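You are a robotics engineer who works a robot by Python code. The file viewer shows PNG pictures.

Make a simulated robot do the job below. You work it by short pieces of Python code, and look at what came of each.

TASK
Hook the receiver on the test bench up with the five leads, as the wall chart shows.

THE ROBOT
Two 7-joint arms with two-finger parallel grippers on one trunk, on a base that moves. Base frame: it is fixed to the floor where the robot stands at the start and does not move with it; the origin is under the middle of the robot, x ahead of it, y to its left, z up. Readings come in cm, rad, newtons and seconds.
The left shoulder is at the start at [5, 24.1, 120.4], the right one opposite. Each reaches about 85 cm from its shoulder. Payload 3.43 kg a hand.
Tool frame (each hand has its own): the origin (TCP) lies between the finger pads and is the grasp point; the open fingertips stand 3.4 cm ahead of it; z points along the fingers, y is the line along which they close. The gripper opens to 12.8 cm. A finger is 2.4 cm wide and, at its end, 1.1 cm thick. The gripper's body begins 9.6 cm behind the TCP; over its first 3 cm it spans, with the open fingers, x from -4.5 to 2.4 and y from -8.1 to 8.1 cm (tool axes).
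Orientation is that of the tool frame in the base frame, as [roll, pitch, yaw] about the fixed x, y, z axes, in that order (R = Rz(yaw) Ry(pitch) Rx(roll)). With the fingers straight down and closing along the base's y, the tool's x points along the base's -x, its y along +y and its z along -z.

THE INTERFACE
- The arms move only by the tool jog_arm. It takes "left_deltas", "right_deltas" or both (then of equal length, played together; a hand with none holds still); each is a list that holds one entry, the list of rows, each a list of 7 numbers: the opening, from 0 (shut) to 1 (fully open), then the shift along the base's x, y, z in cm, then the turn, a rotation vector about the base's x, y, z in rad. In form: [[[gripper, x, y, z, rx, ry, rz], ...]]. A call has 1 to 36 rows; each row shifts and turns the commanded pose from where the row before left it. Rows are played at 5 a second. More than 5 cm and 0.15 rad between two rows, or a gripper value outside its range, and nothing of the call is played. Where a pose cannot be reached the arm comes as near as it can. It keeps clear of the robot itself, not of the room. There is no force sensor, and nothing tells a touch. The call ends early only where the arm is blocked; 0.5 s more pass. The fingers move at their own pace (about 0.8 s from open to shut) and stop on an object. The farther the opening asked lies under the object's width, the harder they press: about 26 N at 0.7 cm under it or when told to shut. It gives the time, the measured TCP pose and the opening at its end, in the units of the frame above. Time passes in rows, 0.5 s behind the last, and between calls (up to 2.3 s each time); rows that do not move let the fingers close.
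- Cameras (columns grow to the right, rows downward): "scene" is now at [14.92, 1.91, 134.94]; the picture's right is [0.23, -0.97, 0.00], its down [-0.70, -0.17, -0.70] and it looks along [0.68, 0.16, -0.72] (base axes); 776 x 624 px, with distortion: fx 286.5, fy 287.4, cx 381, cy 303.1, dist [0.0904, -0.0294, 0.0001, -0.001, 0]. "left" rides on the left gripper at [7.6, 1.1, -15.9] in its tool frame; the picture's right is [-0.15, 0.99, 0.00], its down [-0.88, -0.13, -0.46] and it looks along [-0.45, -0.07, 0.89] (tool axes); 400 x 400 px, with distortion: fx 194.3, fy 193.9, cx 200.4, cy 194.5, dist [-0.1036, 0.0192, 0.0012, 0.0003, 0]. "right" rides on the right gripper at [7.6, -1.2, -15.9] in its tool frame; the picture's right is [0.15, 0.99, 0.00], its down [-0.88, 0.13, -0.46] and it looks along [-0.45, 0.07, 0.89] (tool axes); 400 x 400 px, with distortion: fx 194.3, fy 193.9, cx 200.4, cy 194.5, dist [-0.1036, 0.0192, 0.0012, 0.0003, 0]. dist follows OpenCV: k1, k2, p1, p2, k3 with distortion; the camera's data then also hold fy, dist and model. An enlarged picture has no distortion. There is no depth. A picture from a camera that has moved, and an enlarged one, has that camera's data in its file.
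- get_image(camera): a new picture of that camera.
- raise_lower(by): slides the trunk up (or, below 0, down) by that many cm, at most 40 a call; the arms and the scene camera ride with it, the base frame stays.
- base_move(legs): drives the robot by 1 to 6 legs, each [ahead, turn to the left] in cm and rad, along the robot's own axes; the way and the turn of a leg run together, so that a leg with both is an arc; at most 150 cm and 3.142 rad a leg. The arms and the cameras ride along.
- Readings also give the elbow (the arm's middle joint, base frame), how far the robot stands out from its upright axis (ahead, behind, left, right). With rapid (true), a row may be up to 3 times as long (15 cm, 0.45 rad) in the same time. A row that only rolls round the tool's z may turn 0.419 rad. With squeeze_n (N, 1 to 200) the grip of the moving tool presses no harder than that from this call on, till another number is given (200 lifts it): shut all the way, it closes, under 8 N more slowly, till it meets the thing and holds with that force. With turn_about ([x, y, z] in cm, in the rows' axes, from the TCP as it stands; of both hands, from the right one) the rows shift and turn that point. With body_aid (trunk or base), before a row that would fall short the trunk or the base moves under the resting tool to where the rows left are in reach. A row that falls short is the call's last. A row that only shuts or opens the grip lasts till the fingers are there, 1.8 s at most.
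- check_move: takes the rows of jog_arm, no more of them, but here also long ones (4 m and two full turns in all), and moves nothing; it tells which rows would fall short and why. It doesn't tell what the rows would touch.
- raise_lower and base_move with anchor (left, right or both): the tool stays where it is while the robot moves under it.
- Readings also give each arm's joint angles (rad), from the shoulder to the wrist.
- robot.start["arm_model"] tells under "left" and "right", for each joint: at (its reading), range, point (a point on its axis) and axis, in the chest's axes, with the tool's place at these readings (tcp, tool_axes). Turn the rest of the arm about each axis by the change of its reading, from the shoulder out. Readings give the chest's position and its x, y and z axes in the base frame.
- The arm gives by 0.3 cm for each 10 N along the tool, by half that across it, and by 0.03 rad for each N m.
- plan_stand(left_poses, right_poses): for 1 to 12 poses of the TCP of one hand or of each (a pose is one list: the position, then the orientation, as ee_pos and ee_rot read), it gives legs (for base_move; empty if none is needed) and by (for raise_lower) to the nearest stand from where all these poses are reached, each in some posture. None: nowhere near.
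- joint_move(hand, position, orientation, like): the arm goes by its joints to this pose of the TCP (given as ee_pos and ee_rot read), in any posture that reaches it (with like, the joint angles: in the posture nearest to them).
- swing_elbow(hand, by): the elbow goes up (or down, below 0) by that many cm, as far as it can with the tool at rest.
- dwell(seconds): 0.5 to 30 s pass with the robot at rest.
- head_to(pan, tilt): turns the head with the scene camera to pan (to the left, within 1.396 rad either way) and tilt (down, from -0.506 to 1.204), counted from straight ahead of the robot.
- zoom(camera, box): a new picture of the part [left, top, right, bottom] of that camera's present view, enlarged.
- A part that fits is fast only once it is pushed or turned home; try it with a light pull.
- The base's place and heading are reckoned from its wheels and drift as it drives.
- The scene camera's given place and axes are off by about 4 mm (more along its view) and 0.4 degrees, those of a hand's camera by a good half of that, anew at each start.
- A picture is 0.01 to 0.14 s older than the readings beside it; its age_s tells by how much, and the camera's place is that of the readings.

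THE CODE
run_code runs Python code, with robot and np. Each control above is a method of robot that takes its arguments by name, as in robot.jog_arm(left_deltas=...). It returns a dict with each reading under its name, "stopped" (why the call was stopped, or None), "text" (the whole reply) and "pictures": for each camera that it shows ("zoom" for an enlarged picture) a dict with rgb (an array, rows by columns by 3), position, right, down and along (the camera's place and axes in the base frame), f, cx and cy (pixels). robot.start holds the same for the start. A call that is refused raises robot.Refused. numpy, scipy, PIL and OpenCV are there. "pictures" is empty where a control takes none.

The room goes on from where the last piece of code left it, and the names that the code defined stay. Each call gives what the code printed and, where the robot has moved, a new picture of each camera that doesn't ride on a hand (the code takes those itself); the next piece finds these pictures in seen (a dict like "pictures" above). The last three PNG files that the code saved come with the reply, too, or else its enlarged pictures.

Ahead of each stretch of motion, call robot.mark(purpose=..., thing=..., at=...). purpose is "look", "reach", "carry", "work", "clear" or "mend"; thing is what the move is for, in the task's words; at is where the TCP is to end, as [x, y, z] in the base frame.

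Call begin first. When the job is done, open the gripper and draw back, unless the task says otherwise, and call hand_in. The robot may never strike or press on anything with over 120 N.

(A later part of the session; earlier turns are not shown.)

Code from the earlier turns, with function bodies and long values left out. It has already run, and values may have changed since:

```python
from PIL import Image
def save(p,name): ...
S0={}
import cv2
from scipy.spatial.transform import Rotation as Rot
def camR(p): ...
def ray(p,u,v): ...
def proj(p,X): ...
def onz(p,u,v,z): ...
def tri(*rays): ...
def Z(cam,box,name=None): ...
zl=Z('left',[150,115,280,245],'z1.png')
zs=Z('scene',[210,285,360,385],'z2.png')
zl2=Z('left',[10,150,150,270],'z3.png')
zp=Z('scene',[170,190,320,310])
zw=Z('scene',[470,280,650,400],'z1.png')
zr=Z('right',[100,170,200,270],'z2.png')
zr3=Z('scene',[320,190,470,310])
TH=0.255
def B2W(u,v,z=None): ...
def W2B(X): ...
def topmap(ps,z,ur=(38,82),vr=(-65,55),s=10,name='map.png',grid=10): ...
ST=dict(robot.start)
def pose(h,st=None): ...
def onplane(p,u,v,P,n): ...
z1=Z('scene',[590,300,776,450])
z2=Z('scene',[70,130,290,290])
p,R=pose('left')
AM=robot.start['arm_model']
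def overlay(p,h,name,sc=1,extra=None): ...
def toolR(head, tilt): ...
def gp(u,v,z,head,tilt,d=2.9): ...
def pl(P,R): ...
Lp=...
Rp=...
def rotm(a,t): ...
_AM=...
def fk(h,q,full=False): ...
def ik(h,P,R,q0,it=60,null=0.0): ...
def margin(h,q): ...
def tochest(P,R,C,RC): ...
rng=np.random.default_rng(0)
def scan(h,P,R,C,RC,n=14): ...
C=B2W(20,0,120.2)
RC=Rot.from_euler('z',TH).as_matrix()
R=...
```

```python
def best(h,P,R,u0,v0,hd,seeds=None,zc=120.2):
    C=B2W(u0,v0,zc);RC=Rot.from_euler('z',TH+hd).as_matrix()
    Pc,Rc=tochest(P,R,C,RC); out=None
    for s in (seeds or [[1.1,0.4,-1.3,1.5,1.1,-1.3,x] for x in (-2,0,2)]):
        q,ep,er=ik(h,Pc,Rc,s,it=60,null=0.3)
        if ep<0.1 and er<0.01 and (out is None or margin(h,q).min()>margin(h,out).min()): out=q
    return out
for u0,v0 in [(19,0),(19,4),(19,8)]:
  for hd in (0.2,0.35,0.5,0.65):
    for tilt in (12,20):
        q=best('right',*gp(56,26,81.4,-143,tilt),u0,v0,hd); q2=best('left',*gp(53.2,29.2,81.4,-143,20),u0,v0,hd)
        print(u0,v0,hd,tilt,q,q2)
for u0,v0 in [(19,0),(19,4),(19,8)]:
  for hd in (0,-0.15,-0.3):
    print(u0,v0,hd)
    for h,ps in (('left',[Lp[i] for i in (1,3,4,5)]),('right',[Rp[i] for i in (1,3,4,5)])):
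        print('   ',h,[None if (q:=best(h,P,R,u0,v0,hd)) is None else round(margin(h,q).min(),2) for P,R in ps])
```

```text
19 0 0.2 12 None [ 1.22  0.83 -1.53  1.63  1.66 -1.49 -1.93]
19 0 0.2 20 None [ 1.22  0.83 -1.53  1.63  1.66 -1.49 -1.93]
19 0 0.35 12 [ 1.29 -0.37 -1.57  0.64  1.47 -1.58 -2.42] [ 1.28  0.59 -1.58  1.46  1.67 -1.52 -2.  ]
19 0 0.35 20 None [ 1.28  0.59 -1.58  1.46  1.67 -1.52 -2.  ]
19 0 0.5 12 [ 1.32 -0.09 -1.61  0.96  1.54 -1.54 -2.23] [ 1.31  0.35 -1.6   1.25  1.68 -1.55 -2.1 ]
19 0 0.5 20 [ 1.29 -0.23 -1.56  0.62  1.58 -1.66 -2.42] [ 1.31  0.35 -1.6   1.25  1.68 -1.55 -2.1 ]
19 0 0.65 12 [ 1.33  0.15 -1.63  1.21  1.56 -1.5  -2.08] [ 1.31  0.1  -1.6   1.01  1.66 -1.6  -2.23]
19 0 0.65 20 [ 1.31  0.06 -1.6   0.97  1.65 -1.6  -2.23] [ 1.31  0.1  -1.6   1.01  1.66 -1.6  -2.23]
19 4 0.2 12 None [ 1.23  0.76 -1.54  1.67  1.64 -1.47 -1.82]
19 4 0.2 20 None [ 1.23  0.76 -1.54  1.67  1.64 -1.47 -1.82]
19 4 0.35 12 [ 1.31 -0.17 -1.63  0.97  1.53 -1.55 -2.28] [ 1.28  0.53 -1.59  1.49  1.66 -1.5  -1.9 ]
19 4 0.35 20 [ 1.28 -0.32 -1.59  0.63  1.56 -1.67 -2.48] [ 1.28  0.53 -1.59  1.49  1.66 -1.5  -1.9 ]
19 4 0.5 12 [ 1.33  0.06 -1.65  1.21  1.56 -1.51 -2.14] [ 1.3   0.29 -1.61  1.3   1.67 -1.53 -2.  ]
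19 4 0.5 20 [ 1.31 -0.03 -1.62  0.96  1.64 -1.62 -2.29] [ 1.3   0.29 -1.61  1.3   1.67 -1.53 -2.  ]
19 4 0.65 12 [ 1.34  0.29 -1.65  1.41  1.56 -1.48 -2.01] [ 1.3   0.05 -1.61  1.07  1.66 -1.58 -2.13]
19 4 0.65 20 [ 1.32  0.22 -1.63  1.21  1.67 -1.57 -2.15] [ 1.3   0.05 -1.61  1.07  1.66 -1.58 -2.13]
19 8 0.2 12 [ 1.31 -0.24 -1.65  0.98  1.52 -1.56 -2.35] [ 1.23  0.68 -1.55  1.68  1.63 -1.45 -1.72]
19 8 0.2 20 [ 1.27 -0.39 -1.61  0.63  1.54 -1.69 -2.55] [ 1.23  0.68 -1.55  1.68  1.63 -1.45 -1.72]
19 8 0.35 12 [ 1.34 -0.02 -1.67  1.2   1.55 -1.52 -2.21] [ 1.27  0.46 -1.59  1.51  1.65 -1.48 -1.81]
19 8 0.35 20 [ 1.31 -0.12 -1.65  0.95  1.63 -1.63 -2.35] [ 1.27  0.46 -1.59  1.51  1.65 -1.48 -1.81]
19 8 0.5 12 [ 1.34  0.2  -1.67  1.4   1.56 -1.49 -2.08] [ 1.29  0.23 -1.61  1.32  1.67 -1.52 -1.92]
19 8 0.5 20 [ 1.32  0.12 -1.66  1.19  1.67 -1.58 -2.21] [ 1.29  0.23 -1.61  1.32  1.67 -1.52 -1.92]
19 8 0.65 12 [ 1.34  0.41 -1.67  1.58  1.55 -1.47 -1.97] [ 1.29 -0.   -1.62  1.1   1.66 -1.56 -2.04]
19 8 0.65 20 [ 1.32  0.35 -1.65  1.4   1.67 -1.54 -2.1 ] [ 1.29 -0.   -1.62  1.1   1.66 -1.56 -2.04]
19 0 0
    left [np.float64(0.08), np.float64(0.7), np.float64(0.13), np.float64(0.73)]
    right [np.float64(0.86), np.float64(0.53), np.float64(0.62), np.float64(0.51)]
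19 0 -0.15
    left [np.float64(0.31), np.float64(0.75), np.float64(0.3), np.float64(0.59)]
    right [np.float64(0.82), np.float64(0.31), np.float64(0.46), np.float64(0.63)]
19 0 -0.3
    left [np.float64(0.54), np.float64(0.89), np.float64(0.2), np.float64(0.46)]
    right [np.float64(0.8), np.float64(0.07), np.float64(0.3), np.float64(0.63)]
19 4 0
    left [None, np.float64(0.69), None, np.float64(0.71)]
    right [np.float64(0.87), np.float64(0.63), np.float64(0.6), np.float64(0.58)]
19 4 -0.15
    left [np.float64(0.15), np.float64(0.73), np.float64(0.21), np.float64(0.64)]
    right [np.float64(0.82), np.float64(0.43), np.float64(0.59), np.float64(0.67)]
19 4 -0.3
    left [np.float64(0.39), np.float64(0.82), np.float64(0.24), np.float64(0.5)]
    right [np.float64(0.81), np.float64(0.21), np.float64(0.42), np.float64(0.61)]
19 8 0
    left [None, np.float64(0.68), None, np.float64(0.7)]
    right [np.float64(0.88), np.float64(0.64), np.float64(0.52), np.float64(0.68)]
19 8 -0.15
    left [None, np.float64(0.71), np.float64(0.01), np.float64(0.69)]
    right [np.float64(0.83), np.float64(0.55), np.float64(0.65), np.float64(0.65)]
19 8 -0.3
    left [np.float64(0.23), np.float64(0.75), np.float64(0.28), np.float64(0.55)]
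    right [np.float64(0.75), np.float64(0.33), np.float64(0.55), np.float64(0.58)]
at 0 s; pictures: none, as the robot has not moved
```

```python
def chest(st=None):
    st=st or ST
    return np.array(st['chest position'],float),Rot.from_matrix(np.array(st['chest axes']).T).as_matrix()
Cn=B2W(19.25,2.9,120.2);RCn=Rot.from_euler('z',0.835).as_matrix()
C,RC=chest()
tg={}
for h,(P,R) in {'right':gp(56,26,81.4+13,-143,20),'left':gp(49,52,81.4+17,-141,20)}.items():
    q=best(h,P,R,19.25,2.9,0.58); Pc,Rc=tochest(P,R,Cn,RCn)
    tg[h]=(RC@Pc+C,RC@Rc,q); print(h,tg[h][0],q)
    q0=np.array(ST[h+'_joint angles'])
    for s in np.linspace(0,1,9):
        p,r,pts,ax=fk(h,q0+(q-q0)*s,True); print('   ',p+C,'tip dir',r[:,2],'wrist',pts[5]+C,'elbow',pts[3]+C)
```

```text
right [44.29 -0.79 97.15] [ 1.59  0.11 -1.63  1.17  1.91 -1.71 -2.13]
    [ 29.55  -7.   114.5 ] tip dir [ 0. -0. -1.] wrist [ 29.53  -6.98 138.1 ] elbow [ 34.19 -33.49 124.69]
    [ 20.86   2.24 117.86] tip dir [-0.51  0.31 -0.8 ] wrist [ 32.95  -5.17 136.72] elbow [ 34.57 -32.47 124.23]
    [ 18.93  10.77 127.77] tip dir [-0.73  0.61 -0.3 ] wrist [ 36.27  -3.56 134.9 ] elbow [ 34.89 -31.45 123.75]
    [ 27.6   17.83 136.62] tip dir [-0.5   0.85  0.17] wrist [ 39.45  -2.21 132.69] elbow [ 35.18 -30.43 123.27]
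    [ 43.06  21.49 136.82] tip dir [0.03 0.96 0.28] wrist [ 42.44  -1.15 130.2 ] elbow [ 35.41 -29.42 122.76]
    [ 56.62  20.24 126.69] tip dir [ 0.48  0.88 -0.04] wrist [ 45.24  -0.42 127.52] elbow [ 35.61 -28.41 122.25]
    [ 60.97  14.48 111.58] tip dir [ 0.56  0.61 -0.56] wrist [ 47.82  -0.03 124.74] elbow [ 35.76 -27.4  121.73]
    [55.08  6.61 99.85] tip dir [ 0.21  0.28 -0.94] wrist [ 50.18   0.02 121.98] elbow [ 35.87 -26.41 121.21]
    [44.29 -0.79 97.15] tip dir [-0.34 -0.02 -0.94] wrist [ 52.34  -0.26 119.32] elbow [ 35.94 -25.42 120.68]
left [ 52.68  24.83 101.15] [ 1.68  0.5  -1.69  0.96  1.88 -1.87 -2.55]
    [ 42.43  33.54 113.38] tip dir [ 0.  0. -1.] wrist [ 42.41  33.51 136.98] elbow [ 15.58  47.03 138.22]
    [ 40.66  43.92 113.58] tip dir [ 0.06 -0.11 -0.99] wrist [ 39.16  46.57 136.98] elbow [  9.57  51.29 134.45]
    [ 38.24  49.75 109.53] tip dir [ 0.09 -0.27 -0.96] wrist [ 36.02  56.22 132.12] elbow [  6.27  54.04 128.32]
    [ 37.71  50.18 103.23] tip dir [ 0.08 -0.45 -0.89] wrist [ 35.9   60.77 124.24] elbow [  6.51  55.08 121.46]
    [39.58 45.96 97.49] tip dir [-0.01 -0.59 -0.81] wrist [ 39.72  59.77 116.63] elbow [ 10.16  54.36 115.7 ]
    [42.78 39.12 94.23] tip dir [-0.15 -0.63 -0.76] wrist [ 46.24  54.   112.21] elbow [ 16.25  51.97 112.56]
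    [46.11 32.14 93.84] tip dir [-0.3  -0.55 -0.78] wrist [ 53.1   45.15 112.26] elbow [ 23.19  48.1  112.9 ]
    [49.3  27.08 96.07] tip dir [-0.38 -0.34 -0.86] wrist [ 58.25  35.15 116.36] elbow [ 29.24  43.06 116.68]
    [ 52.68  24.83 101.15] tip dir [-0.34 -0.03 -0.94] wrist [ 60.7   25.64 123.33] elbow [ 32.93  37.17 123.05]
at 0 s; pictures: none, as the robot has not moved
```

```python
LOG=[]
def upd(r):
    global ST
    for k,v in r.items():
        if k not in('pictures','text'): ST[k]=v
    if r.get('stopped'): print('STOPPED:',r['stopped'],'|',r['text'][:600])
    return r
def eul(R): return [float(x) for x in Rot.from_matrix(R).as_euler('xyz')]
def fl(x): return [float(a) for a in x]
Pc,Rc=tochest(*gp(49,52,81.4+17,-141,20),Cn,RCn)
Pl=np.array([45,37,103.]);Rl=Rc
q,ep,er=ik('left',Pl-C,Rl,[1.2,.8,-1.5,1.4,1.6,-1.6,-2.3],null=0.05); print(q,ep,er,fk('left',q,True)[2][3]+C)
robot.mark(purpose='reach',thing='red lead',at=fl(Pl))
try:
    r=upd(robot.joint_move(hand='left',position=fl(Pl),orientation=eul(Rl),like=fl(q))); print(r['text'])
except robot.Refused as e: print('refused',e)
```

```text
[ 1.73  0.93 -1.66  1.34  1.83 -1.93 -2.6 ] 5.213652381244505e-05 1.9220992932836545e-06 [ 24.72  47.8  123.26]
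clock: 4.7
left_ee_pos: [44.99, 36.92, 102.89]
left_ee_rot: [-3.141, 0.347, 0.103]
left_finger_gap: 12.79
left_joint angles: [1.705, 0.939, -1.634, 1.349, 1.819, -1.932, -2.59]
left_elbow: [24.62, 47.94, 122.87]
right_ee_pos: [29.65, -6.9, 114.6]
right_ee_rot: [3.141, 0.0, -3.141]
right_finger_gap: 12.78
right_joint angles: [1.681, 0.363, -1.044, 2.061, -1.183, 2.005, -1.328]
right_elbow: [34.47, -33.65, 124.76]
trunk travel left (down, up): [-37.5, 2.6]
robot x, y, heading: [0.27, -0.18, 0.004]
stands out: [60.4, 28.0, 53.9, 40.1]
chest position: [-0.11, 0.03, 120.65]
chest axes: [[1.0, 0.0, 0.0], [0.0, 1.0, 0.0], [0.0, 0.0, 1.0]]
head pan, tilt: [0.237, 0.801]
at 5 s; pictures: scene
```

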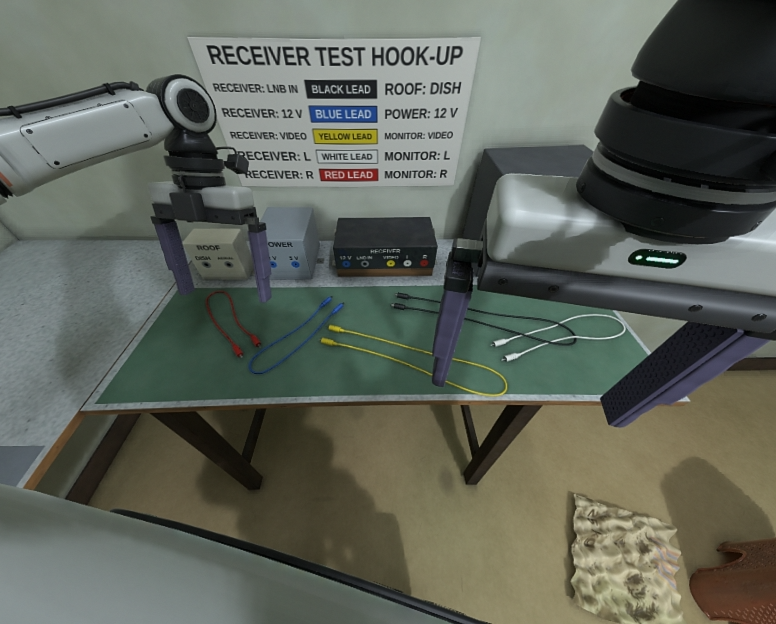

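```python
Pr,Rr,q=tg['right']
C,RC=chest()
q,ep,er=ik('right',Pr-C,Rr,[1.35,0.1,-1.6,1.17,1.7,-1.6,-2.15]); print(q,ep,er,fk('right',q,True)[2][3]+C)
robot.mark(purpose='reach',thing='red lead',at=fl(Pr))
try:
    r=upd(robot.joint_move(hand='right',position=fl(Pr),orientation=eul(Rr),like=fl(q))); print(r['text'])
except robot.Refused as e: print('refused',e)
```

```text
[ 1.51  0.11 -1.52  1.17  1.8  -1.78 -2.12] 0.00020740193742020091 4.739073689549381e-06 [ 35.88 -25.42 118.95]
clock: 10.6
left_ee_pos: [44.98, 36.91, 102.89]
left_ee_rot: [-3.141, 0.347, 0.103]
left_finger_gap: 12.79
left_joint angles: [1.735, 0.937, -1.674, 1.349, 1.838, -1.922, -2.594]
left_elbow: [24.67, 47.97, 123.6]
right_ee_pos: [44.31, -0.8, 97.2]
right_ee_rot: [-3.138, 0.345, 0.066]
right_finger_gap: 12.78
right_joint angles: [1.503, 0.11, -1.497, 1.178, 1.782, -1.787, -2.105]
right_elbow: [36.0, -25.38, 118.83]
trunk travel left (down, up): [-37.5, 2.6]
robot x, y, heading: [0.27, -0.18, 0.004]
stands out: [60.4, 28.0, 54.0, 31.8]
chest position: [0.03, -0.07, 120.52]
chest axes: [[1.0, 0.0, 0.0001], [0.0, 1.0, 0.0], [-0.0001, 0.0, 1.0]]
head pan, tilt: [0.237, 0.801]
at 11 s; pictures: scene
```

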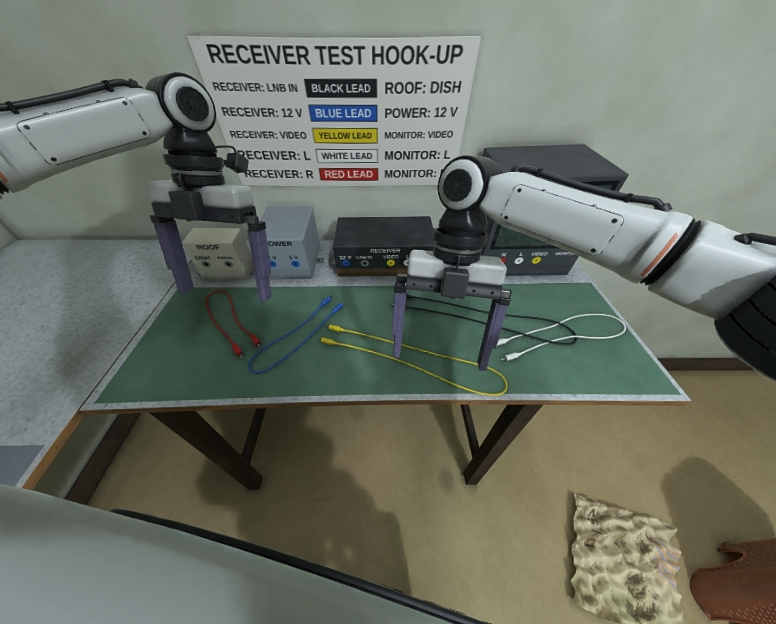

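```python
zm=Z('scene',[470,200,600,300],'z1.png')
for cam in ['left','right']:
    p=robot.get_image(camera=cam)['pictures'][cam]; S0[cam+'2']=p
    Image.fromarray(p['rgb']).resize((800,800),Image.LANCZOS).save(cam+'.png')
```

```text
at 11 s; pictures: z1.png, left.png, right.png
```

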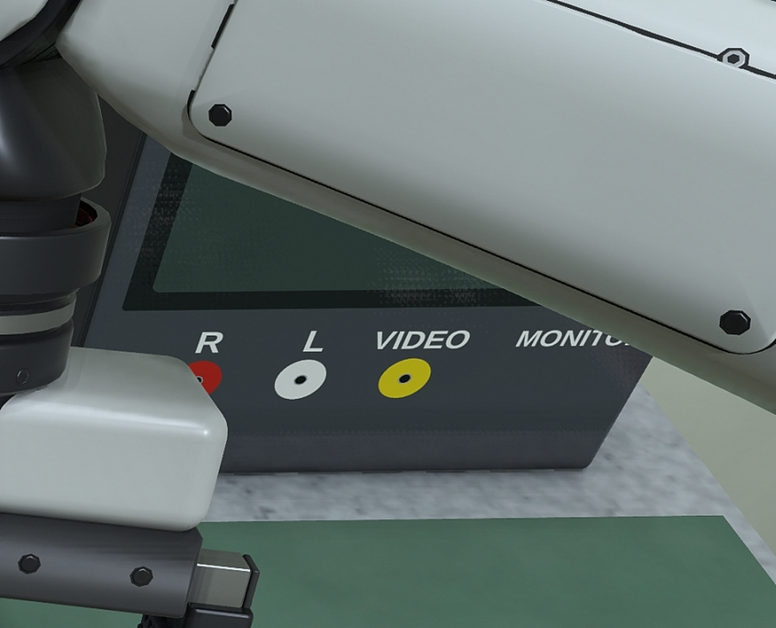

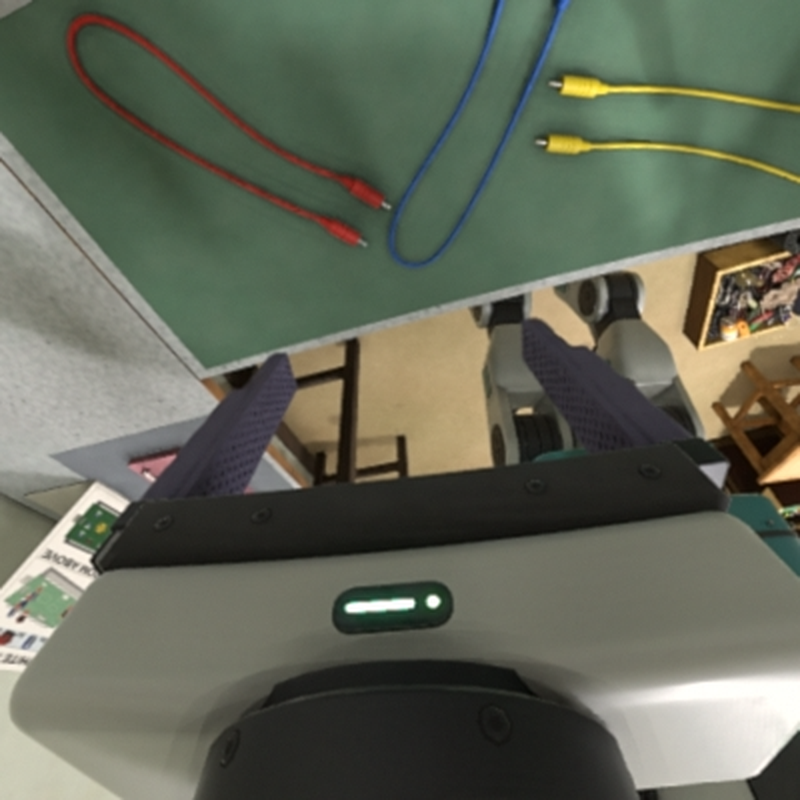

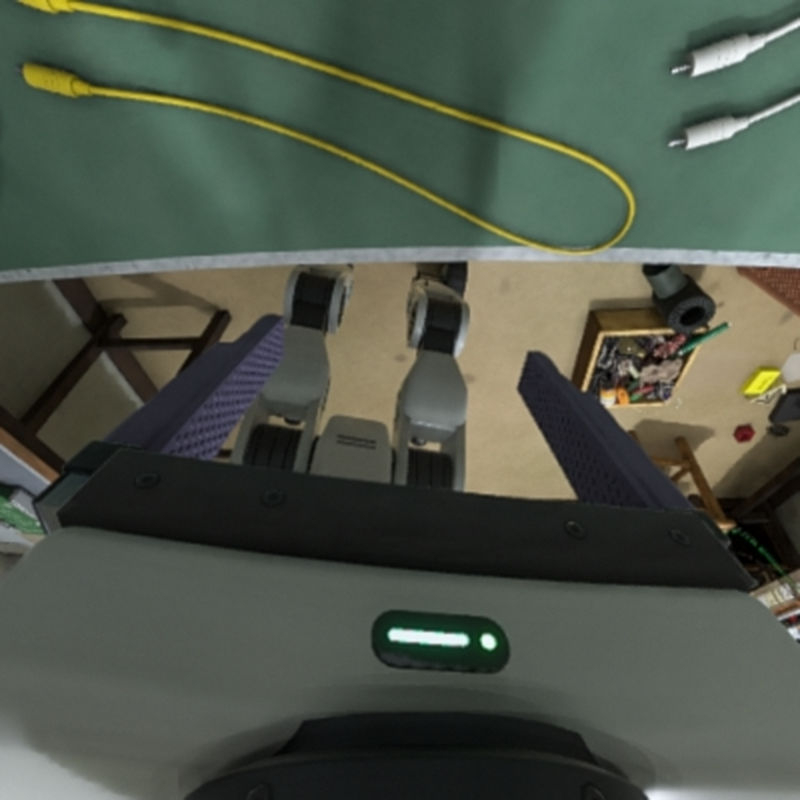

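```python
for n,uv in {'mR':(198,379),'mL':(300,379),'mV':(404,379)}.items(): print(n,W2B(onz(zm,*uv,86.3)))
for n,uv in {'monB1':(230,473),'monBR':(587,467)}.items(): print(n,W2B(onz(zm,*uv,80.6)))
nb=B2W(1,0,0)
P1=seen['scene']
for n,uv in {'monTL':(506,167),'monTR':(628,175)}.items(): print(n,W2B(onplane(P1,*uv,B2W(77.4,0,0),nb)))
for n,uv in {'board':(47,242),'pad':(26,228),'pink':(65,232),'corner':(102,189)}.items(): print(n,W2B(onz(S0['left2'],*uv,80.6)))
a=Z('left',[140,70,220,150],'z1.png'); b=Z('right',[320,5,400,85],'z2.png'); c=Z('right',[110,110,270,260],'z3.png')
```

```text
mR [ 77.61 -35.89  86.3 ]
mL [ 77.53 -40.37  86.3 ]
mV [ 77.44 -44.93  86.3 ]
monB1 [ 77.9  -39.18  80.6 ]
monBR [ 78.02 -55.9   80.6 ]
monTL [ 77.4  -29.06 110.63]
monTR [ 77.4  -55.   108.18]
board [24.26 89.32 80.6 ]
pad [33.45 88.73 80.6 ]
pink [27.26 77.6  80.6 ]
corner [39.72 53.02 80.6 ]
at 11 s; pictures: z1.png, z2.png, z3.png
```

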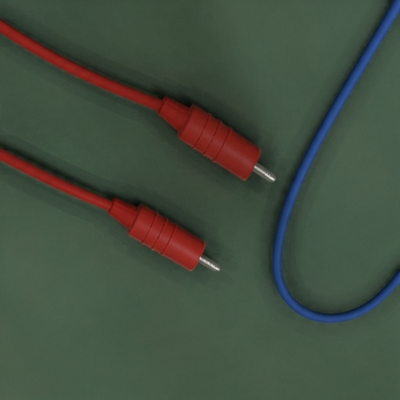

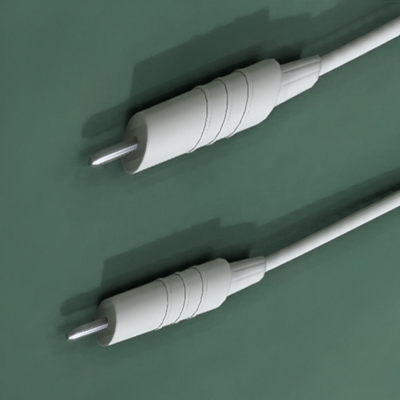

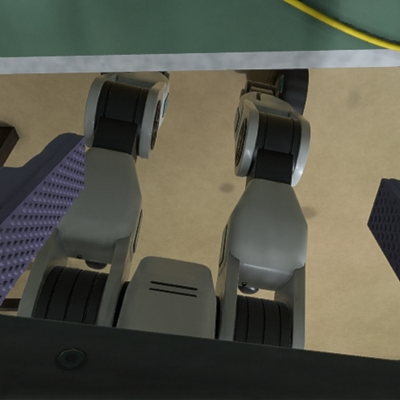

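```python
print('RA',*tri(ray(a,219,269),ray(zs,157,424),ray(zl,231,50)))
print('RB',*tri(ray(a,274,179),ray(zs,249,373),ray(zl,206,95)))
print('W1',*tri(ray(b,91,162),ray(zw,95,335),ray(zr,284,212),ray(zl2,157,199)))
print('W2',*tri(ray(b,69,337),ray(zw,144,401),ray(zr,258,172),ray(zl2,126,177)))
zc=81.35
for n,pts in {'RB':[(274,179),(253,167),(186,122),(161,105)],'RA':[(219,269),(199,256),(136,218),(110,204)]}.items():
    X=np.array([W2B(onz(a,*p,zc)) for p in pts]); print(n,X,np.linalg.norm(np.diff(X,axis=0),axis=1))
print('dia',np.linalg.norm(onz(a,261,151,zc)-onz(a,245,181,zc)))
for n,pts in {'W2':[(69,337),(105,322),(223,276),(265,264)]}.items():
    X=np.array([W2B(onz(b,*p,zc)) for p in pts]); print(n,X,np.linalg.norm(np.diff(X,axis=0),axis=1))
# landmarks in the bench frame (scene camera, start)
LM={'dish':onz(zp,182,388,86.3),'aer':onz(zp,294,387,86.3),'p12':onz(zp,517,384,86.3),'p5':onz(zp,636,383,86.3),'mL':onz(zm,300,379,86.3),'mV':onz(zm,404,379,86.3),'mR':onz(zm,198,379,86.3)}
for n,uv in {'r12':(135,379),'lnb':(231,378),'vid':(367,376),'L':(453,375),'R':(540,374)}.items(): LM[n]=onz(zr3,*uv,86.3)
for n in LM: print(n,W2B(LM[n]))
```

```text
RA [42.22 39.23 82.62] [0.2602464130719553, 0.27968656764050004, 0.4186367712529811]
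RB [45.39 36.94 82.56] [0.2644350045436436, 0.2839653316730554, 0.4192193521052587]
W1 [ 57.89 -12.54  82.13] [0.33471896341162066, 0.2906807468877038, 0.26557056980980226, 0.369360057505769]
W2 [ 54.54 -14.74  82.06] [0.39966360899729886, 0.27347775236459865, 0.20330096316461257, 0.45213711749359364]
RB [[52.51 24.38 81.35]
 [53.14 24.98 81.35]
 [55.29 26.73 81.35]
 [56.06 27.35 81.35]] [0.87 2.77 0.99]
RA [[49.89 27.51 81.35]
 [50.63 28.07 81.35]
 [52.74 29.78 81.35]
 [53.51 30.48 81.35]] [0.92 2.72 1.04]
dia 1.208017882841522
W2 [[ 48.59 -28.75  81.35]
 [ 48.93 -29.62  81.35]
 [ 49.91 -32.35  81.35]
 [ 50.13 -33.33  81.35]] [0.93 2.9  1.01]
dish [77.42 43.14 86.3 ]
aer [77.4  37.47 86.3 ]
p12 [77.44 26.17 86.3 ]
p5 [77.41 20.12 86.3 ]
mL [ 77.53 -40.37  86.3 ]
mV [ 77.44 -44.93  86.3 ]
mR [ 77.61 -35.89  86.3 ]
r12 [77.44  6.45 86.3 ]
lnb [77.43  1.42 86.3 ]
vid [77.47 -5.74 86.3 ]
L [ 77.47 -10.27  86.3 ]
R [ 77.47 -14.86  86.3 ]
at 11 s; pictures: none, as the robot has not moved
```

```python
def tile(ps,name,sc=1.0,cols=None,marks=None):
    ims=[]
    for i,p in enumerate(ps):
        im=np.ascontiguousarray(p['rgb'] if isinstance(p,dict) else p).copy()
        if sc!=1: im=cv2.resize(im,None,fx=sc,fy=sc,interpolation=cv2.INTER_CUBIC)
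        ims.append(im)
    cols=cols or len(ims); rows=[]
    for i in range(0,len(ims),cols):
        r=ims[i:i+cols]; r+= [np.zeros_like(ims[0])]*(cols-len(r)); rows.append(np.hstack(r))
    Image.fromarray(np.vstack(rows)).save(name)
a2=Z('left',[245,10,325,90]); a3=Z('left',[70,150,150,230]); b2=Z('right',[0,0,70,70])
tile([a2,a3,b2],'z1.png')
s2=Z('scene',[60,350,190,450],'z2.png')
```

```text
at 11 s; pictures: z1.png, z2.png
```

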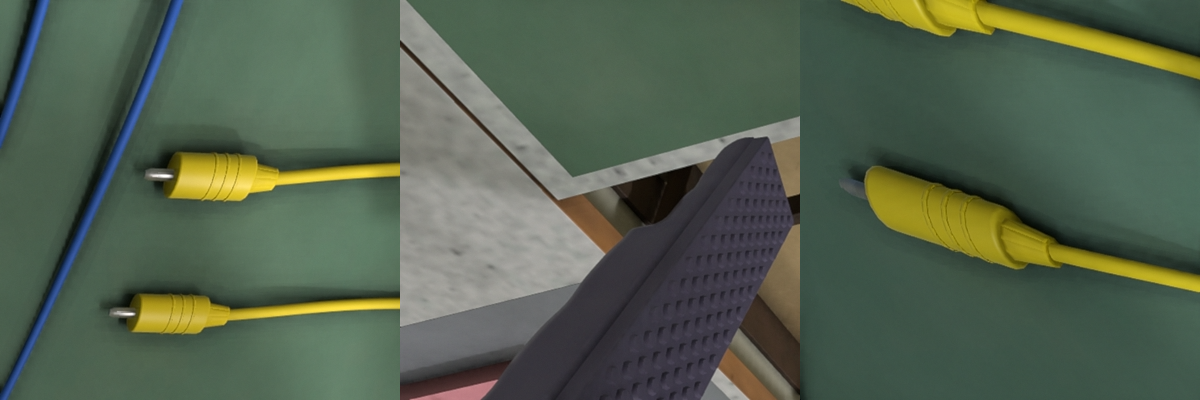

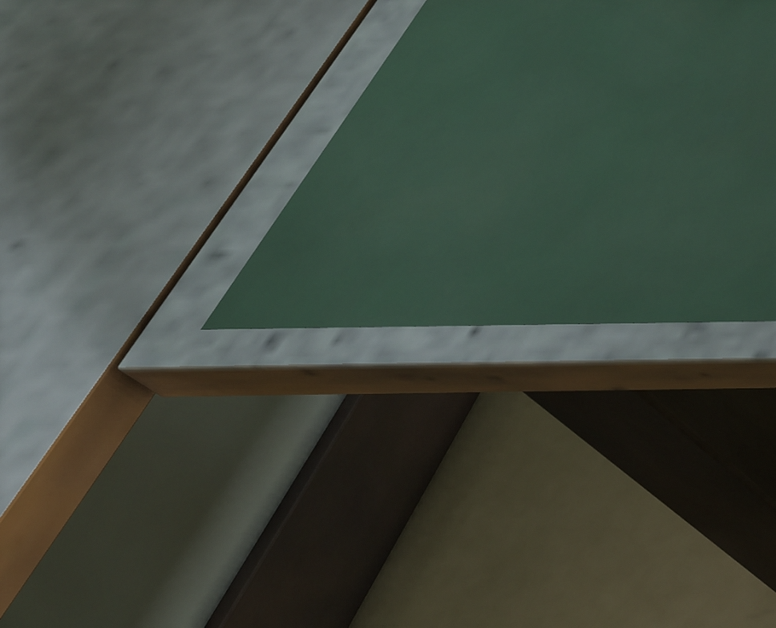

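```python
from scipy.optimize import least_squares
for h in ('left','right'):
    for p,st in ((S0[h],robot.start),(S0[h+'2'],ST)):
        P,R=pose(h,st); print(h,np.round((p['position']-P)@R,3),np.round(Rot.from_matrix(R.T@camR(p)).as_rotvec()*1000,1))
OBS=[]  # (cam, picture meta, uv, point, epoch, sigma in rad)
def meta(p): return {k:v for k,v in p.items() if k!='rgb'}
def addobs(cam,p,d,ep=0,sig=1.2):
    for n,uv in d.items():
        o,dd=ray(p,*uv); c=camR(p).T@dd
        OBS.append(dict(cam=cam,pos=np.array(p['position'],float),R=Rot.from_matrix(camR(p)).as_matrix(),xy=c[:2]/c[2],pt=n,ep=ep,sig=sig/p['f']))
addobs('scene',zs,{'RA':(157,424),'RB':(249,373),'YA':(592,266),'YB':(553,335),'BA':(627,107),'BB':(689,141)},sig=2)
addobs('scene',zw,{'W1':(95,335),'W2':(144,401)},sig=2)
addobs('scene',zp,{'dish':(182,388),'aer':(294,387),'p12':(517,384),'p5':(636,383)})
addobs('scene',zr3,{'r12':(135,379),'lnb':(231,378),'vid':(367,376),'L':(453,375),'R':(540,374)})
addobs('scene',zm,{'mR':(198,379),'mL':(300,379),'mV':(404,379)})
addobs('scene',s2,{'matFL':(201,329)})
addobs('left',zl,{'RA':(231,50),'RB':(206,95),'YA':(85,213),'YB':(79,171),'BA':(128,302),'BB':(87,293),'p12':(318,340),'p5':(255,360)},sig=1)
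addobs('left',zl2,{'W1':(157,199),'W2':(126,177)},sig=1.5)
addobs('left',S0['left'],{'matFL':(313.75,50.25)},sig=0.6)
addobs('left',a,{'RA':(219,269),'RB':(274,179)},sig=1.5)
addobs('left',a2,{'YA':(146,175),'YB':(110,313)},sig=1.5)
addobs('left',a3,{'matFL':(172,177)})
addobs('right',zr,{'W1':(284,212),'W2':(258,172)},sig=1.2)
addobs('right',b,{'W1':(91,162),'W2':(69,337)},sig=2)
addobs('right',b2,{'YB':(40,183)},sig=3)
CAL={c:np.zeros(6) for c in ('scene','left','right')}; EPC={0:np.zeros(3)}; PTS={}
SOCK=['dish','aer','p12','p5','r12','lnb','vid','L','R','mR','mL','mV']
GROUPS={'zs':(SOCK,0.03),'zr':(['RA','RB','YA','YB','W1','W2'],0.06)}
def Tep(e):  # readings' frame of that epoch -> true world
    return rotm(np.array([0,0,1.]),e[2]),np.array([e[0],e[1],0])
def BA(verbose=True,poses_sig=(0.04,0.0012)):
    names=sorted({o['pt'] for o in OBS}); eps=sorted({o['ep'] for o in OBS}-{0})
    keys=sorted({(o['cam'],)+tuple(np.round(o['pos'],2))+(o['ep'],) for o in OBS}); ki={k:i for i,k in enumerate(keys)}
    cams=['scene','left','right']
    for n in names:
        if n not in PTS:
            o=[o for o in OBS if o['pt']==n][0]; d=o['R']@np.r_[o['xy'],1]; z=87 if n in SOCK else 82
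            PTS[n]=o['pos']+d*(z-o['pos'][2])/d[2]
    x0=np.r_[np.concatenate([CAL[c] for c in cams]),np.concatenate([PTS[n] for n in names]),np.concatenate([EPC.get(e,np.zeros(3)) for e in eps]+[[]]),np.zeros(6*len(keys))]
    ni={n:i for i,n in enumerate(names)}
    ci=np.array([cams.index(o['cam']) for o in OBS]);pi=np.array([ni[o['pt']] for o in OBS]);ei=np.array([0 if o['ep']==0 else eps.index(o['ep'])+1 for o in OBS])
    kk=np.array([ki[(o['cam'],)+tuple(np.round(o['pos'],2))+(o['ep'],)] for o in OBS])
    POS=np.array([o['pos'] for o in OBS]);RR=np.array([o['R'] for o in OBS]);XY=np.array([o['xy'] for o in OBS]);SG=np.array([o['sig'] for o in OBS])
    def un(x):
        i=18;cal=x[:18].reshape(3,6);P=x[i:i+3*len(names)].reshape(-1,3);i+=3*len(names);E=x[i:i+3*len(eps)].reshape(-1,3);i+=3*len(eps);return cal,P,E,x[i:].reshape(-1,6)
    def res(x):
        cal,P,E,N=un(x); E0=np.vstack([np.zeros((1,3)),E])[ei]
        X=P[pi]-np.c_[E0[:,:2],np.zeros(len(ei))]; c,s=np.cos(E0[:,2]),np.sin(E0[:,2])
        X=np.c_[c*X[:,0]+s*X[:,1],-s*X[:,0]+c*X[:,1],X[:,2]]
        Xc=np.einsum('ni,nij->nj',X-POS,RR); d=cal[ci]+N[kk]
        Xc=Rot.from_rotvec(d[:,3:]).inv().apply(Xc-d[:,:3])
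        r=[((Xc[:,:2]/Xc[:,2:]-XY)/SG[:,None]).ravel()]
        r.append((cal/np.array([[.35,.35,.6,.006,.006,.006],[.2,.2,.3,.0035,.0035,.0035],[.2,.2,.3,.0035,.0035,.0035]])).ravel())
        r.append((N/np.r_[[poses_sig[0]]*3,[poses_sig[1]]*3]).ravel()); r.append((E/[3,3,.1]).ravel())
        for g,(ns,sg) in GROUPS.items():
            z=np.array([P[ni[n],2] for n in ns if n in ni]); r.append((z-z.mean())/sg)
        S=np.array([P[ni[n],:2] for n in SOCK]); S=S-S.mean(0); nv=np.linalg.svd(S)[2][1]; nv=nv*np.sign(nv[0]); r.append(S@nv/0.08)
        for cam,Xt,xy,sg in FING:
            d=cal[cams.index(cam)]; Xc=Rot.from_rotvec(d[3:]).inv().apply(Xt-d[:3]); r.append((Xc[:2]/Xc[2]-xy)/sg)
        return np.concatenate(r)
    s=least_squares(res,x0,loss='soft_l1',f_scale=2.0,x_scale='jac'); cal,P,E,N=un(s.x)
    cov=np.linalg.pinv(s.jac.T@s.jac); sd=un(np.sqrt(np.diag(cov)))
    for i,c in enumerate(cams): CAL[c]=cal[i].copy()
    for n in names: PTS[n]=P[ni[n]].copy()
    for i,e in enumerate(eps): EPC[e]=E[i].copy()
    r=res(s.x)[:2*len(OBS)].reshape(-1,2)
    if verbose:
        for i,c in enumerate(cams): print(c,cal[i][:3],cal[i][3:]*1000,'sd',sd[0][i][:3],sd[0][i][3:]*1000)
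        for n in names:
            if verbose is True or n in verbose: print(n,W2B(PTS[n]),sd[1][ni[n]])
        print('epochs',{e:EPC[e]*[1,1,1000] for e in eps},'rms',r.std(),'cost',s.cost)
        for o,x in zip(OBS,r):
            if np.abs(x).max()>2.5: print('  out',o['cam'],o['pt'],o['pos'],x)
FING=[]
BA()
```

```text
left [  7.68   1.02 -16.01] [-349.8 -404.5 1682.1]
left [  7.72   1.15 -16.08] [-346.9 -403.7 1682.7]
right [  7.71  -1.29 -15.97] [-389.9 -335.7 1397.5]
right [  7.73  -1.15 -15.82] [-391.  -340.  1398.4]
scene [-0.12 -0.02 -0.03] [ 0.13 -2.07  5.02] sd [0.26 0.25 0.19] [3.91 3.39 2.27]
left [-0.14 -0.07 -0.5 ] [ 0.66 -2.38 -0.63] sd [0.11 0.14 0.2 ] [2.73 2.35 2.37]
right [-0.15 -0.04  0.24] [-0.41 -0.67 -1.52] sd [0.13 0.14 0.19] [2.62 2.65 2.95]
BA [69.2  10.23 82.11] [0.22 0.1  0.34]
BB [66.7   7.   82.16] [0.2  0.1  0.33]
L [76.36 -9.91 87.18] [0.26 0.12 0.31]
R [ 76.33 -14.41  87.18] [0.27 0.12 0.31]
RA [50.8  27.45 82.51] [0.08 0.07 0.21]
RB [53.31 24.41 82.49] [0.08 0.07 0.21]
W1 [ 52.58 -26.54  82.51] [0.11 0.1  0.21]
W2 [ 48.78 -27.79  82.49] [0.11 0.1  0.21]
YA [58.8  10.69 82.5 ] [0.08 0.07 0.22]
YB [55.04 11.97 82.49] [0.08 0.07 0.21]
aer [76.73 37.19 87.18] [0.23 0.21 0.31]
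dish [76.79 42.81 87.18] [0.24 0.23 0.31]
lnb [76.44  1.57 87.18] [0.24 0.12 0.31]
mL [ 76.13 -39.32  87.18] [0.35 0.22 0.31]
mR [ 76.2  -34.94  87.19] [0.34 0.2  0.31]
mV [ 76.05 -43.79  87.17] [0.37 0.24 0.31]
matFL [42.03 51.21 81.82] [0.13 0.16 0.25]
p12 [76.66 25.99 87.18] [0.22 0.14 0.31]
p5 [76.6  20.01 87.18] [0.22 0.13 0.31]
r12 [76.49  6.53 87.18] [0.24 0.12 0.31]
vid [76.4  -5.46 87.18] [0.25 0.12 0.31]
epochs {} rms 0.2649311170044601 cost 6.432861437646549
at 11 s; pictures: none, as the robot has not moved
```

```python
FT={}
FT['l1']=Z('left',[115,160,175,220]);FT['l2']=Z('left',[240,145,300,205]);FT['r1']=Z('right',[105,145,165,205]);FT['r2']=Z('right',[235,160,295,220])
def draw(p,Xs,col=(255,255,0),r=3,gain=1.0,im=None):
    if im is None: im=np.ascontiguousarray(np.clip(p['rgb']*gain,0,255).astype(np.uint8))
    for u,v in proj(p,Xs): cv2.circle(im,(int(round(u*16)),int(round(v*16))),r*16,col,1,cv2.LINE_AA,4)
    return im
ims=[]
for k,h in (('l1','left'),('l2','left'),('r1','right'),('r2','right')):
    P,R=pose(h); X=np.array([[x,y,3.4] for x in (1.2,-1.2) for y in (6.39,-6.39)])@R.T+P
    ims.append(draw(FT[k],X,gain=1.6)); print(k,proj(FT[k],X))
tile(ims,'z1.png',cols=2,sc=1.5)
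```

```text
l1 [[950.07  -5.9 ]
 [173.69 104.17]
 [951.27 132.18]
 [213.   231.41]]
l2 [[ 127.8    97.12]
 [-634.37  205.17]
 [ 128.97  232.68]
 [-595.78  330.09]]
r1 [[1017.92  202.74]
 [ 243.77   95.82]
 [ 978.64  329.36]
 [ 243.45  233.07]]
r2 [[ 173.92  102.97]
 [-606.14   -4.76]
 [ 134.34  230.56]
 [-606.46  133.54]]
at 11 s; pictures: z1.png
```

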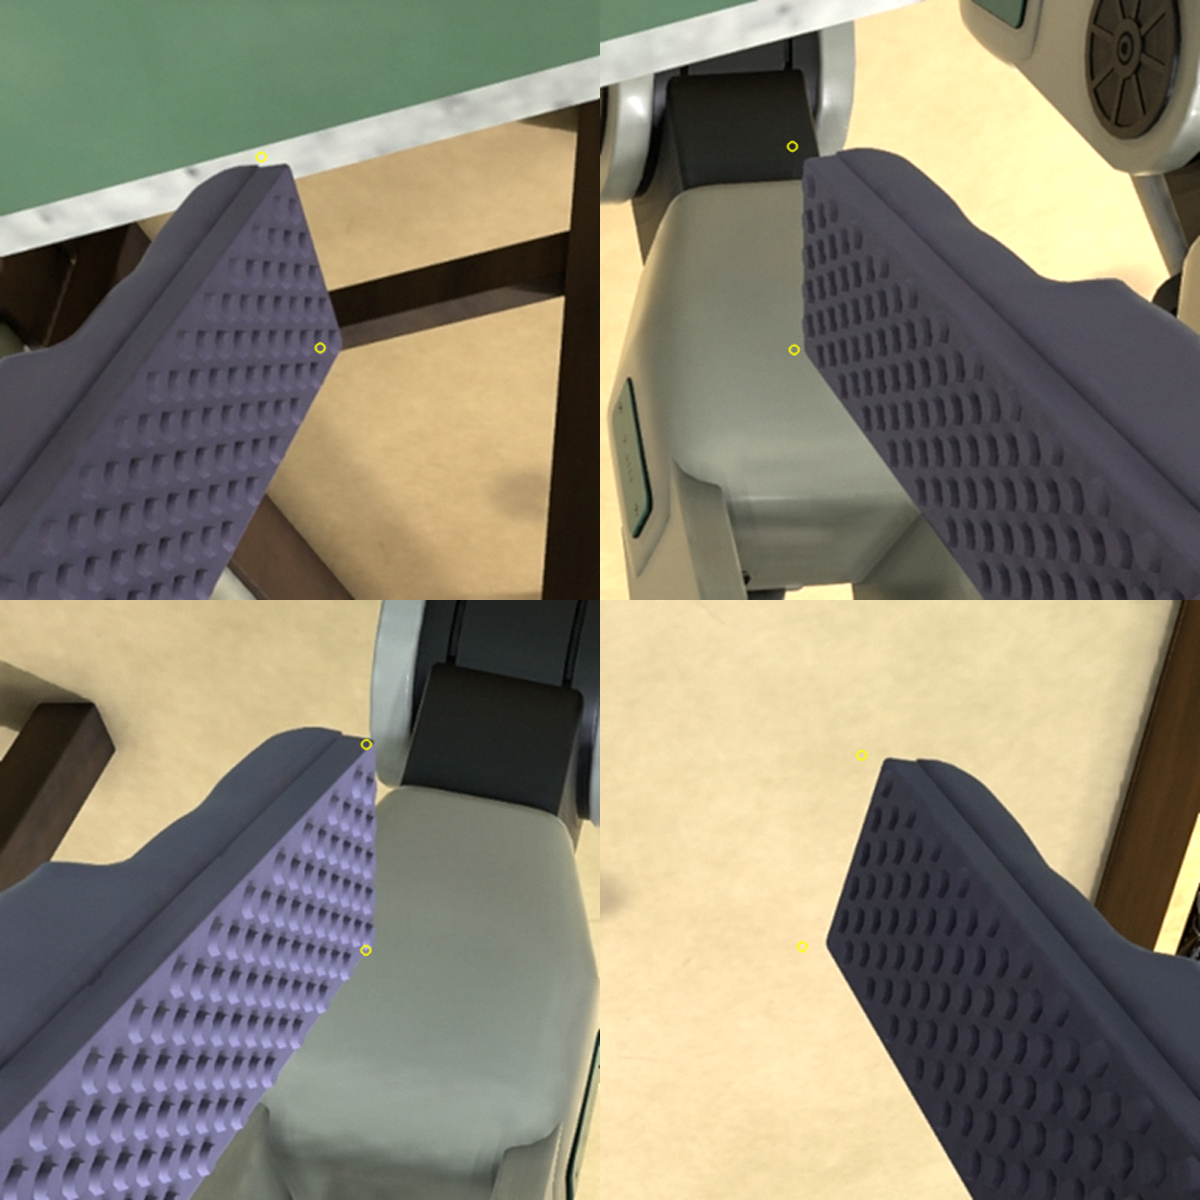

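```python
MNT={}
for h,m in (('left',[7.6,1.14,-15.9]),('right',[7.6,-1.19,-15.9])):
    MNT[h]=(np.array(m),_AM[h][4].T@Rot.from_matrix(camR(S0[h])).as_matrix())
def toolfromcam(h,p):
    m,Rm=MNT[h]; R=Rot.from_matrix(camR(p)).as_matrix()@Rm.T; return np.array(p['position'])-R@m,R
print(toolfromcam('left',S0['left2'])[0],Pl,Rot.from_matrix(toolfromcam('left',S0['left2'])[1]@Rl.T).as_rotvec()*1000)
print(toolfromcam('right',S0['right2'])[0],Pr,Rot.from_matrix(toolfromcam('right',S0['right2'])[1]@Rr.T).as_rotvec()*1000)
FING=[]
def addfing(h,p,uv,Xt,sig=2.5):
    m,Rm=MNT[h]; Xc=Rm.T@(np.array(Xt)-m); FING.append((h,Xc,np.array([(uv[0]-p['cx'])/p['f'],(uv[1]-p['cy'])/p['f']]),sig/p['f']))
d=lambda x,y:((x+.5)/1.5-.5,(y+.5)/1.5-.5)
w=1.15;g=6.39;zt_=3.37
addfing('left',FT['l1'],d(289,165),[w,-g,zt_]);addfing('left',FT['l1'],d(341,347),[-w,-g,zt_])
addfing('left',FT['l2'],d(205,160),[w,g,zt_]);addfing('left',FT['l2'],d(205,352),[-w,g,zt_])
addfing('right',FT['r1'],d(374,138),[w,-g,zt_]);addfing('right',FT['r1'],d(375,348),[-w,-g,zt_])
addfing('right',FT['r2'],d(286,158),[w,g,zt_]);addfing('right',FT['r2'],d(227,343),[-w,g,zt_])
BA(poses_sig=(0.03,0.001))
for cam,Xt,xy,sg in FING:
    dd=CAL[cam]; Xc=Rot.from_rotvec(dd[3:]).inv().apply(Xt-dd[:3]); print(cam,(Xc[:2]/Xc[2]-xy)/sg*2.5)
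```

```text
[ 45.18  36.93 103.  ] [ 45.  37. 103.] [ 1.32 -4.06  1.89]
[44.36 -0.8  97.13] [44.29 -0.79 97.15] [ 3.89 -0.27 -3.39]
scene [-0.08  0.02 -0.03] [-0.03 -2.53  5.28] sd [0.25 0.23 0.14] [3.67 3.2  1.91]
left [-0.2  -0.07 -0.49] [ 1.08 -1.66 -0.76] sd [0.05 0.05 0.06] [1.93 1.8  1.71]
right [-0.17 -0.07  0.3 ] [-0.12 -0.44 -0.78] sd [0.05 0.05 0.06] [1.96 1.93 2.03]
BA [69.21 10.24 82.03] [0.2  0.09 0.27]
BB [66.7   7.01 82.08] [0.19 0.09 0.26]
L [76.36 -9.91 87.11] [0.24 0.1  0.23]
R [ 76.32 -14.42  87.11] [0.25 0.11 0.23]
RA [50.78 27.48 82.44] [0.06 0.06 0.1 ]
RB [53.3  24.43 82.41] [0.06 0.06 0.1 ]
W1 [ 52.56 -26.54  82.43] [0.06 0.09 0.1 ]
W2 [ 48.75 -27.8   82.41] [0.07 0.09 0.1 ]
YA [58.81 10.69 82.42] [0.06 0.06 0.1 ]
YB [55.03 11.98 82.41] [0.05 0.05 0.09]
aer [76.75 37.23 87.11] [0.21 0.19 0.23]
dish [76.81 42.86 87.11] [0.21 0.21 0.23]
lnb [76.44  1.57 87.11] [0.22 0.1  0.23]
mL [ 76.1  -39.33  87.11] [0.32 0.19 0.23]
mR [ 76.18 -34.95  87.11] [0.31 0.18 0.23]
mV [ 76.03 -43.79  87.1 ] [0.33 0.21 0.23]
matFL [42.   51.26 81.76] [0.11 0.13 0.16]
p12 [76.67 26.01 87.11] [0.2  0.13 0.23]
p5 [76.61 20.02 87.11] [0.2  0.11 0.23]
r12 [76.49  6.54 87.11] [0.22 0.11 0.23]
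vid [76.4  -5.46 87.11] [0.23 0.1  0.23]
epochs {} rms 0.2690079912870688 cost 8.697830562107733
left [-1.11  1.17]
left [0.7  0.17]
left [-0.58 -0.63]
left [ 0.11 -0.49]
right [0.85 2.59]
right [-0.93 -3.5 ]
right [ 0.03 -0.24]
right [-0.16  0.6 ]
at 11 s; pictures: none, as the robot has not moved
```

```python
def cal(p,cam,ep=None):
    # calibrated copy of a picture, in the readings' frame
    q=dict(p); R=Rot.from_matrix(camR(p)).as_matrix(); d=CAL[cam]
    q['position']=np.array(p['position'])+R@d[:3]; R=R@Rot.from_rotvec(d[3:]).as_matrix()
    q['right'],q['down'],q['along']=R.T; return q
L2=cal(S0['left2'],'left');R2=cal(S0['right2'],'right')
for n,(ul,ur) in {'hipL':((540,432),(275,438)),'kneeL':((508,308),(315,297)),'kneeR':((617,298),(437,324)),'thighTopR':((655,385),(435,408))}.items():
    print(n,*tri(ray(L2,ul[0]/2,ul[1]/2),ray(R2,ur[0]/2,ur[1]/2)))
for uv in [(466,480),(467,400),(396,480),(470,315)]:
    print(uv,[onz(R2,uv[0]/2,uv[1]/2,z) for z in (80,70,60,45)])
ac=cal(a,'left');zc=82.42
for n,pts in {'RB':[(274,179),(253,167),(186,122),(161,105)],'RA':[(219,269),(199,256),(136,218),(110,204)]}.items():
    X=np.array([W2B(onz(ac,*p,zc)) for p in pts]); print(n,X,np.linalg.norm(np.diff(X,axis=0),axis=1))
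```

```text
hipL [ 3.09 12.77 75.02] [0.8014550610764765, 0.8014550610764843]
kneeL [10.07 12.65 46.37] [1.1888119631323315, 1.1888119631323284]
kneeR [ 10.44 -12.05  46.38] [0.2485316255747981, 0.24853162557478714]
thighTopR [  5.55 -12.53  66.4 ] [1.770732576743875, 1.7707325767438808]
(466, 480) [array([  9.11, -16.47,  80.  ]), array([ -7.14, -22.53,  70.  ]), array([-23.4, -28.6,  60. ]), array([-47.78, -37.7 ,  45.  ])]
(467, 400) [array([ 25.86, -10.97,  80.  ]), array([ 15.33, -15.15,  70.  ]), array([  4.8 , -19.33,  60.  ]), array([-10.99, -25.61,  45.  ])]
(396, 480) [array([ 6.22, -6.61, 80.  ]), array([-11.02,  -9.31,  70.  ]), array([-28.27, -12.  ,  60.  ]), array([-54.14, -16.04,  45.  ])]
(470, 315) [array([37.01, -7.54, 80.  ]), array([ 30.3 , -10.56,  70.  ]), array([ 23.58, -13.57,  60.  ]), array([ 13.51, -18.09,  45.  ])]
RB [[53.31 24.44 82.42]
 [53.93 25.03 82.42]
 [56.03 26.74 82.42]
 [56.78 27.34 82.42]] [0.85 2.7  0.96]
RA [[50.77 27.5  82.42]
 [51.49 28.04 82.42]
 [53.54 29.71 82.42]
 [54.3  30.4  82.42]] [0.9  2.65 1.02]
at 11 s; pictures: none, as the robot has not moved
```

```python
robot.mark(purpose='reach',thing='red lead',at=fl(gp(55,26,95,-143,20)[0]))
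r=upd(robot.base_move(legs=[[19.4,0.83]])); print(r['text'])
for cam in ['left','right']:
    p=robot.get_image(camera=cam)['pictures'][cam]; S0[cam+'3']=p
tile([S0['left3'],S0['right3']],'z1.png',sc=1.8)
```

```text
clock: 13.3
left_ee_pos: [20.9, 65.7, 102.99]
left_ee_rot: [3.141, 0.348, 0.923]
left_finger_gap: 12.79
left_joint angles: [1.733, 0.937, -1.672, 1.351, 1.838, -1.922, -2.594]
left_elbow: [-0.85, 58.35, 123.39]
right_ee_pos: [48.03, 39.45, 97.16]
right_ee_rot: [3.14, 0.349, 0.884]
right_finger_gap: 12.78
right_joint angles: [1.503, 0.106, -1.499, 1.169, 1.782, -1.791, -2.108]
right_elbow: [60.37, 16.74, 118.58]
trunk travel left (down, up): [-37.6, 2.5]
robot x, y, heading: [17.49, 7.45, 0.822]
stands out: [60.4, 28.0, 54.0, 31.7]
chest position: [17.23, 7.55, 120.4]
chest axes: [[0.6814, 0.7319, 0.0003], [-0.7319, 0.6814, 0.0002], [-0.0001, -0.0004, 1.0]]
head pan, tilt: [0.237, 0.801]
at 13 s; pictures: scene, z1.png
```

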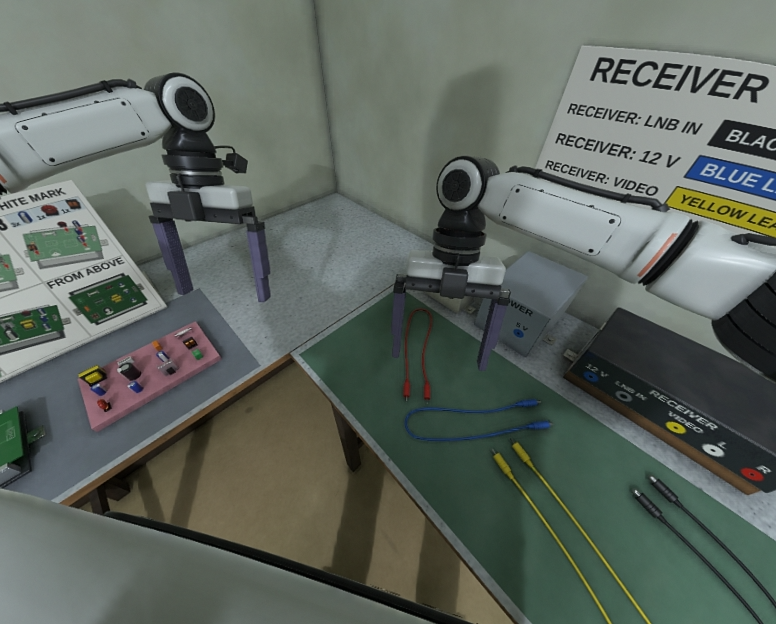

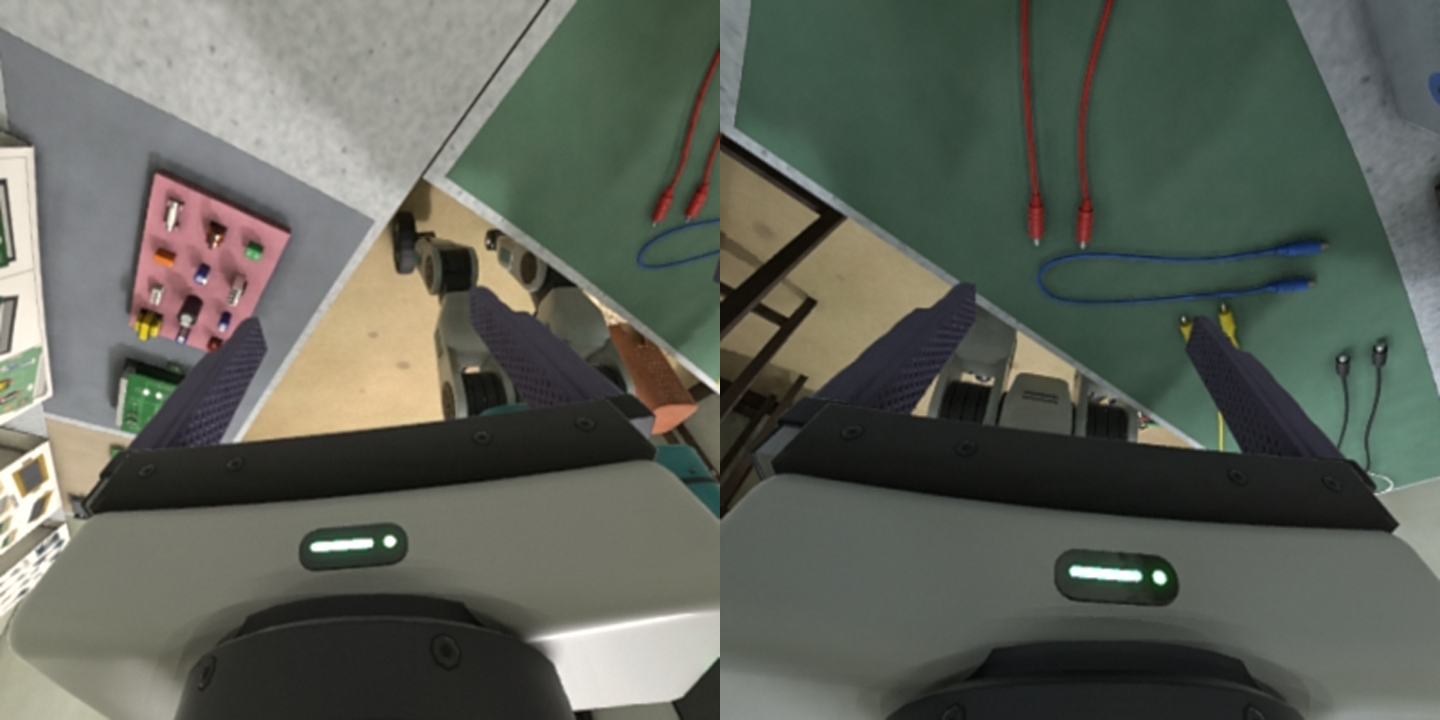

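```python
EP=1
def toread(X,ep=None):  # true world -> readings' frame
    R,t=Tep(EPC.get(EP if ep is None else ep,np.zeros(3))); return (np.array(X)-t)@R
def totrue(X,ep=None):
    R,t=Tep(EPC.get(EP if ep is None else ep,np.zeros(3))); return np.array(X)@R.T+t
def look(cam,X,half,full=None):
    full=full or robot.get_image(camera=cam)['pictures'][cam]
    u,v=proj(cal(full,cam),X)[0]; H,W=full['rgb'].shape[:2]; hy=half*H/W
    u=np.clip(u,half,W-half);v=np.clip(v,hy,H-hy)
    return Z(cam,[u-half,v-hy,u+half,v+hy])
r3=look('right',(PTS['RA']+PTS['RB'])/2+B2W(1.5,1.2,0),34); 
l3=look('left',(PTS['RA']+PTS['RB'])/2+B2W(1.5,1.2,0),34)
tile([r3,l3],'z1.png',sc=2)
s3=Z('scene',[570,340,776,500],'z2.png'); s3b=Z('scene',[380,300,560,460],'z3.png')
```

```text
at 13 s; pictures: z1.png, z2.png, z3.png
```

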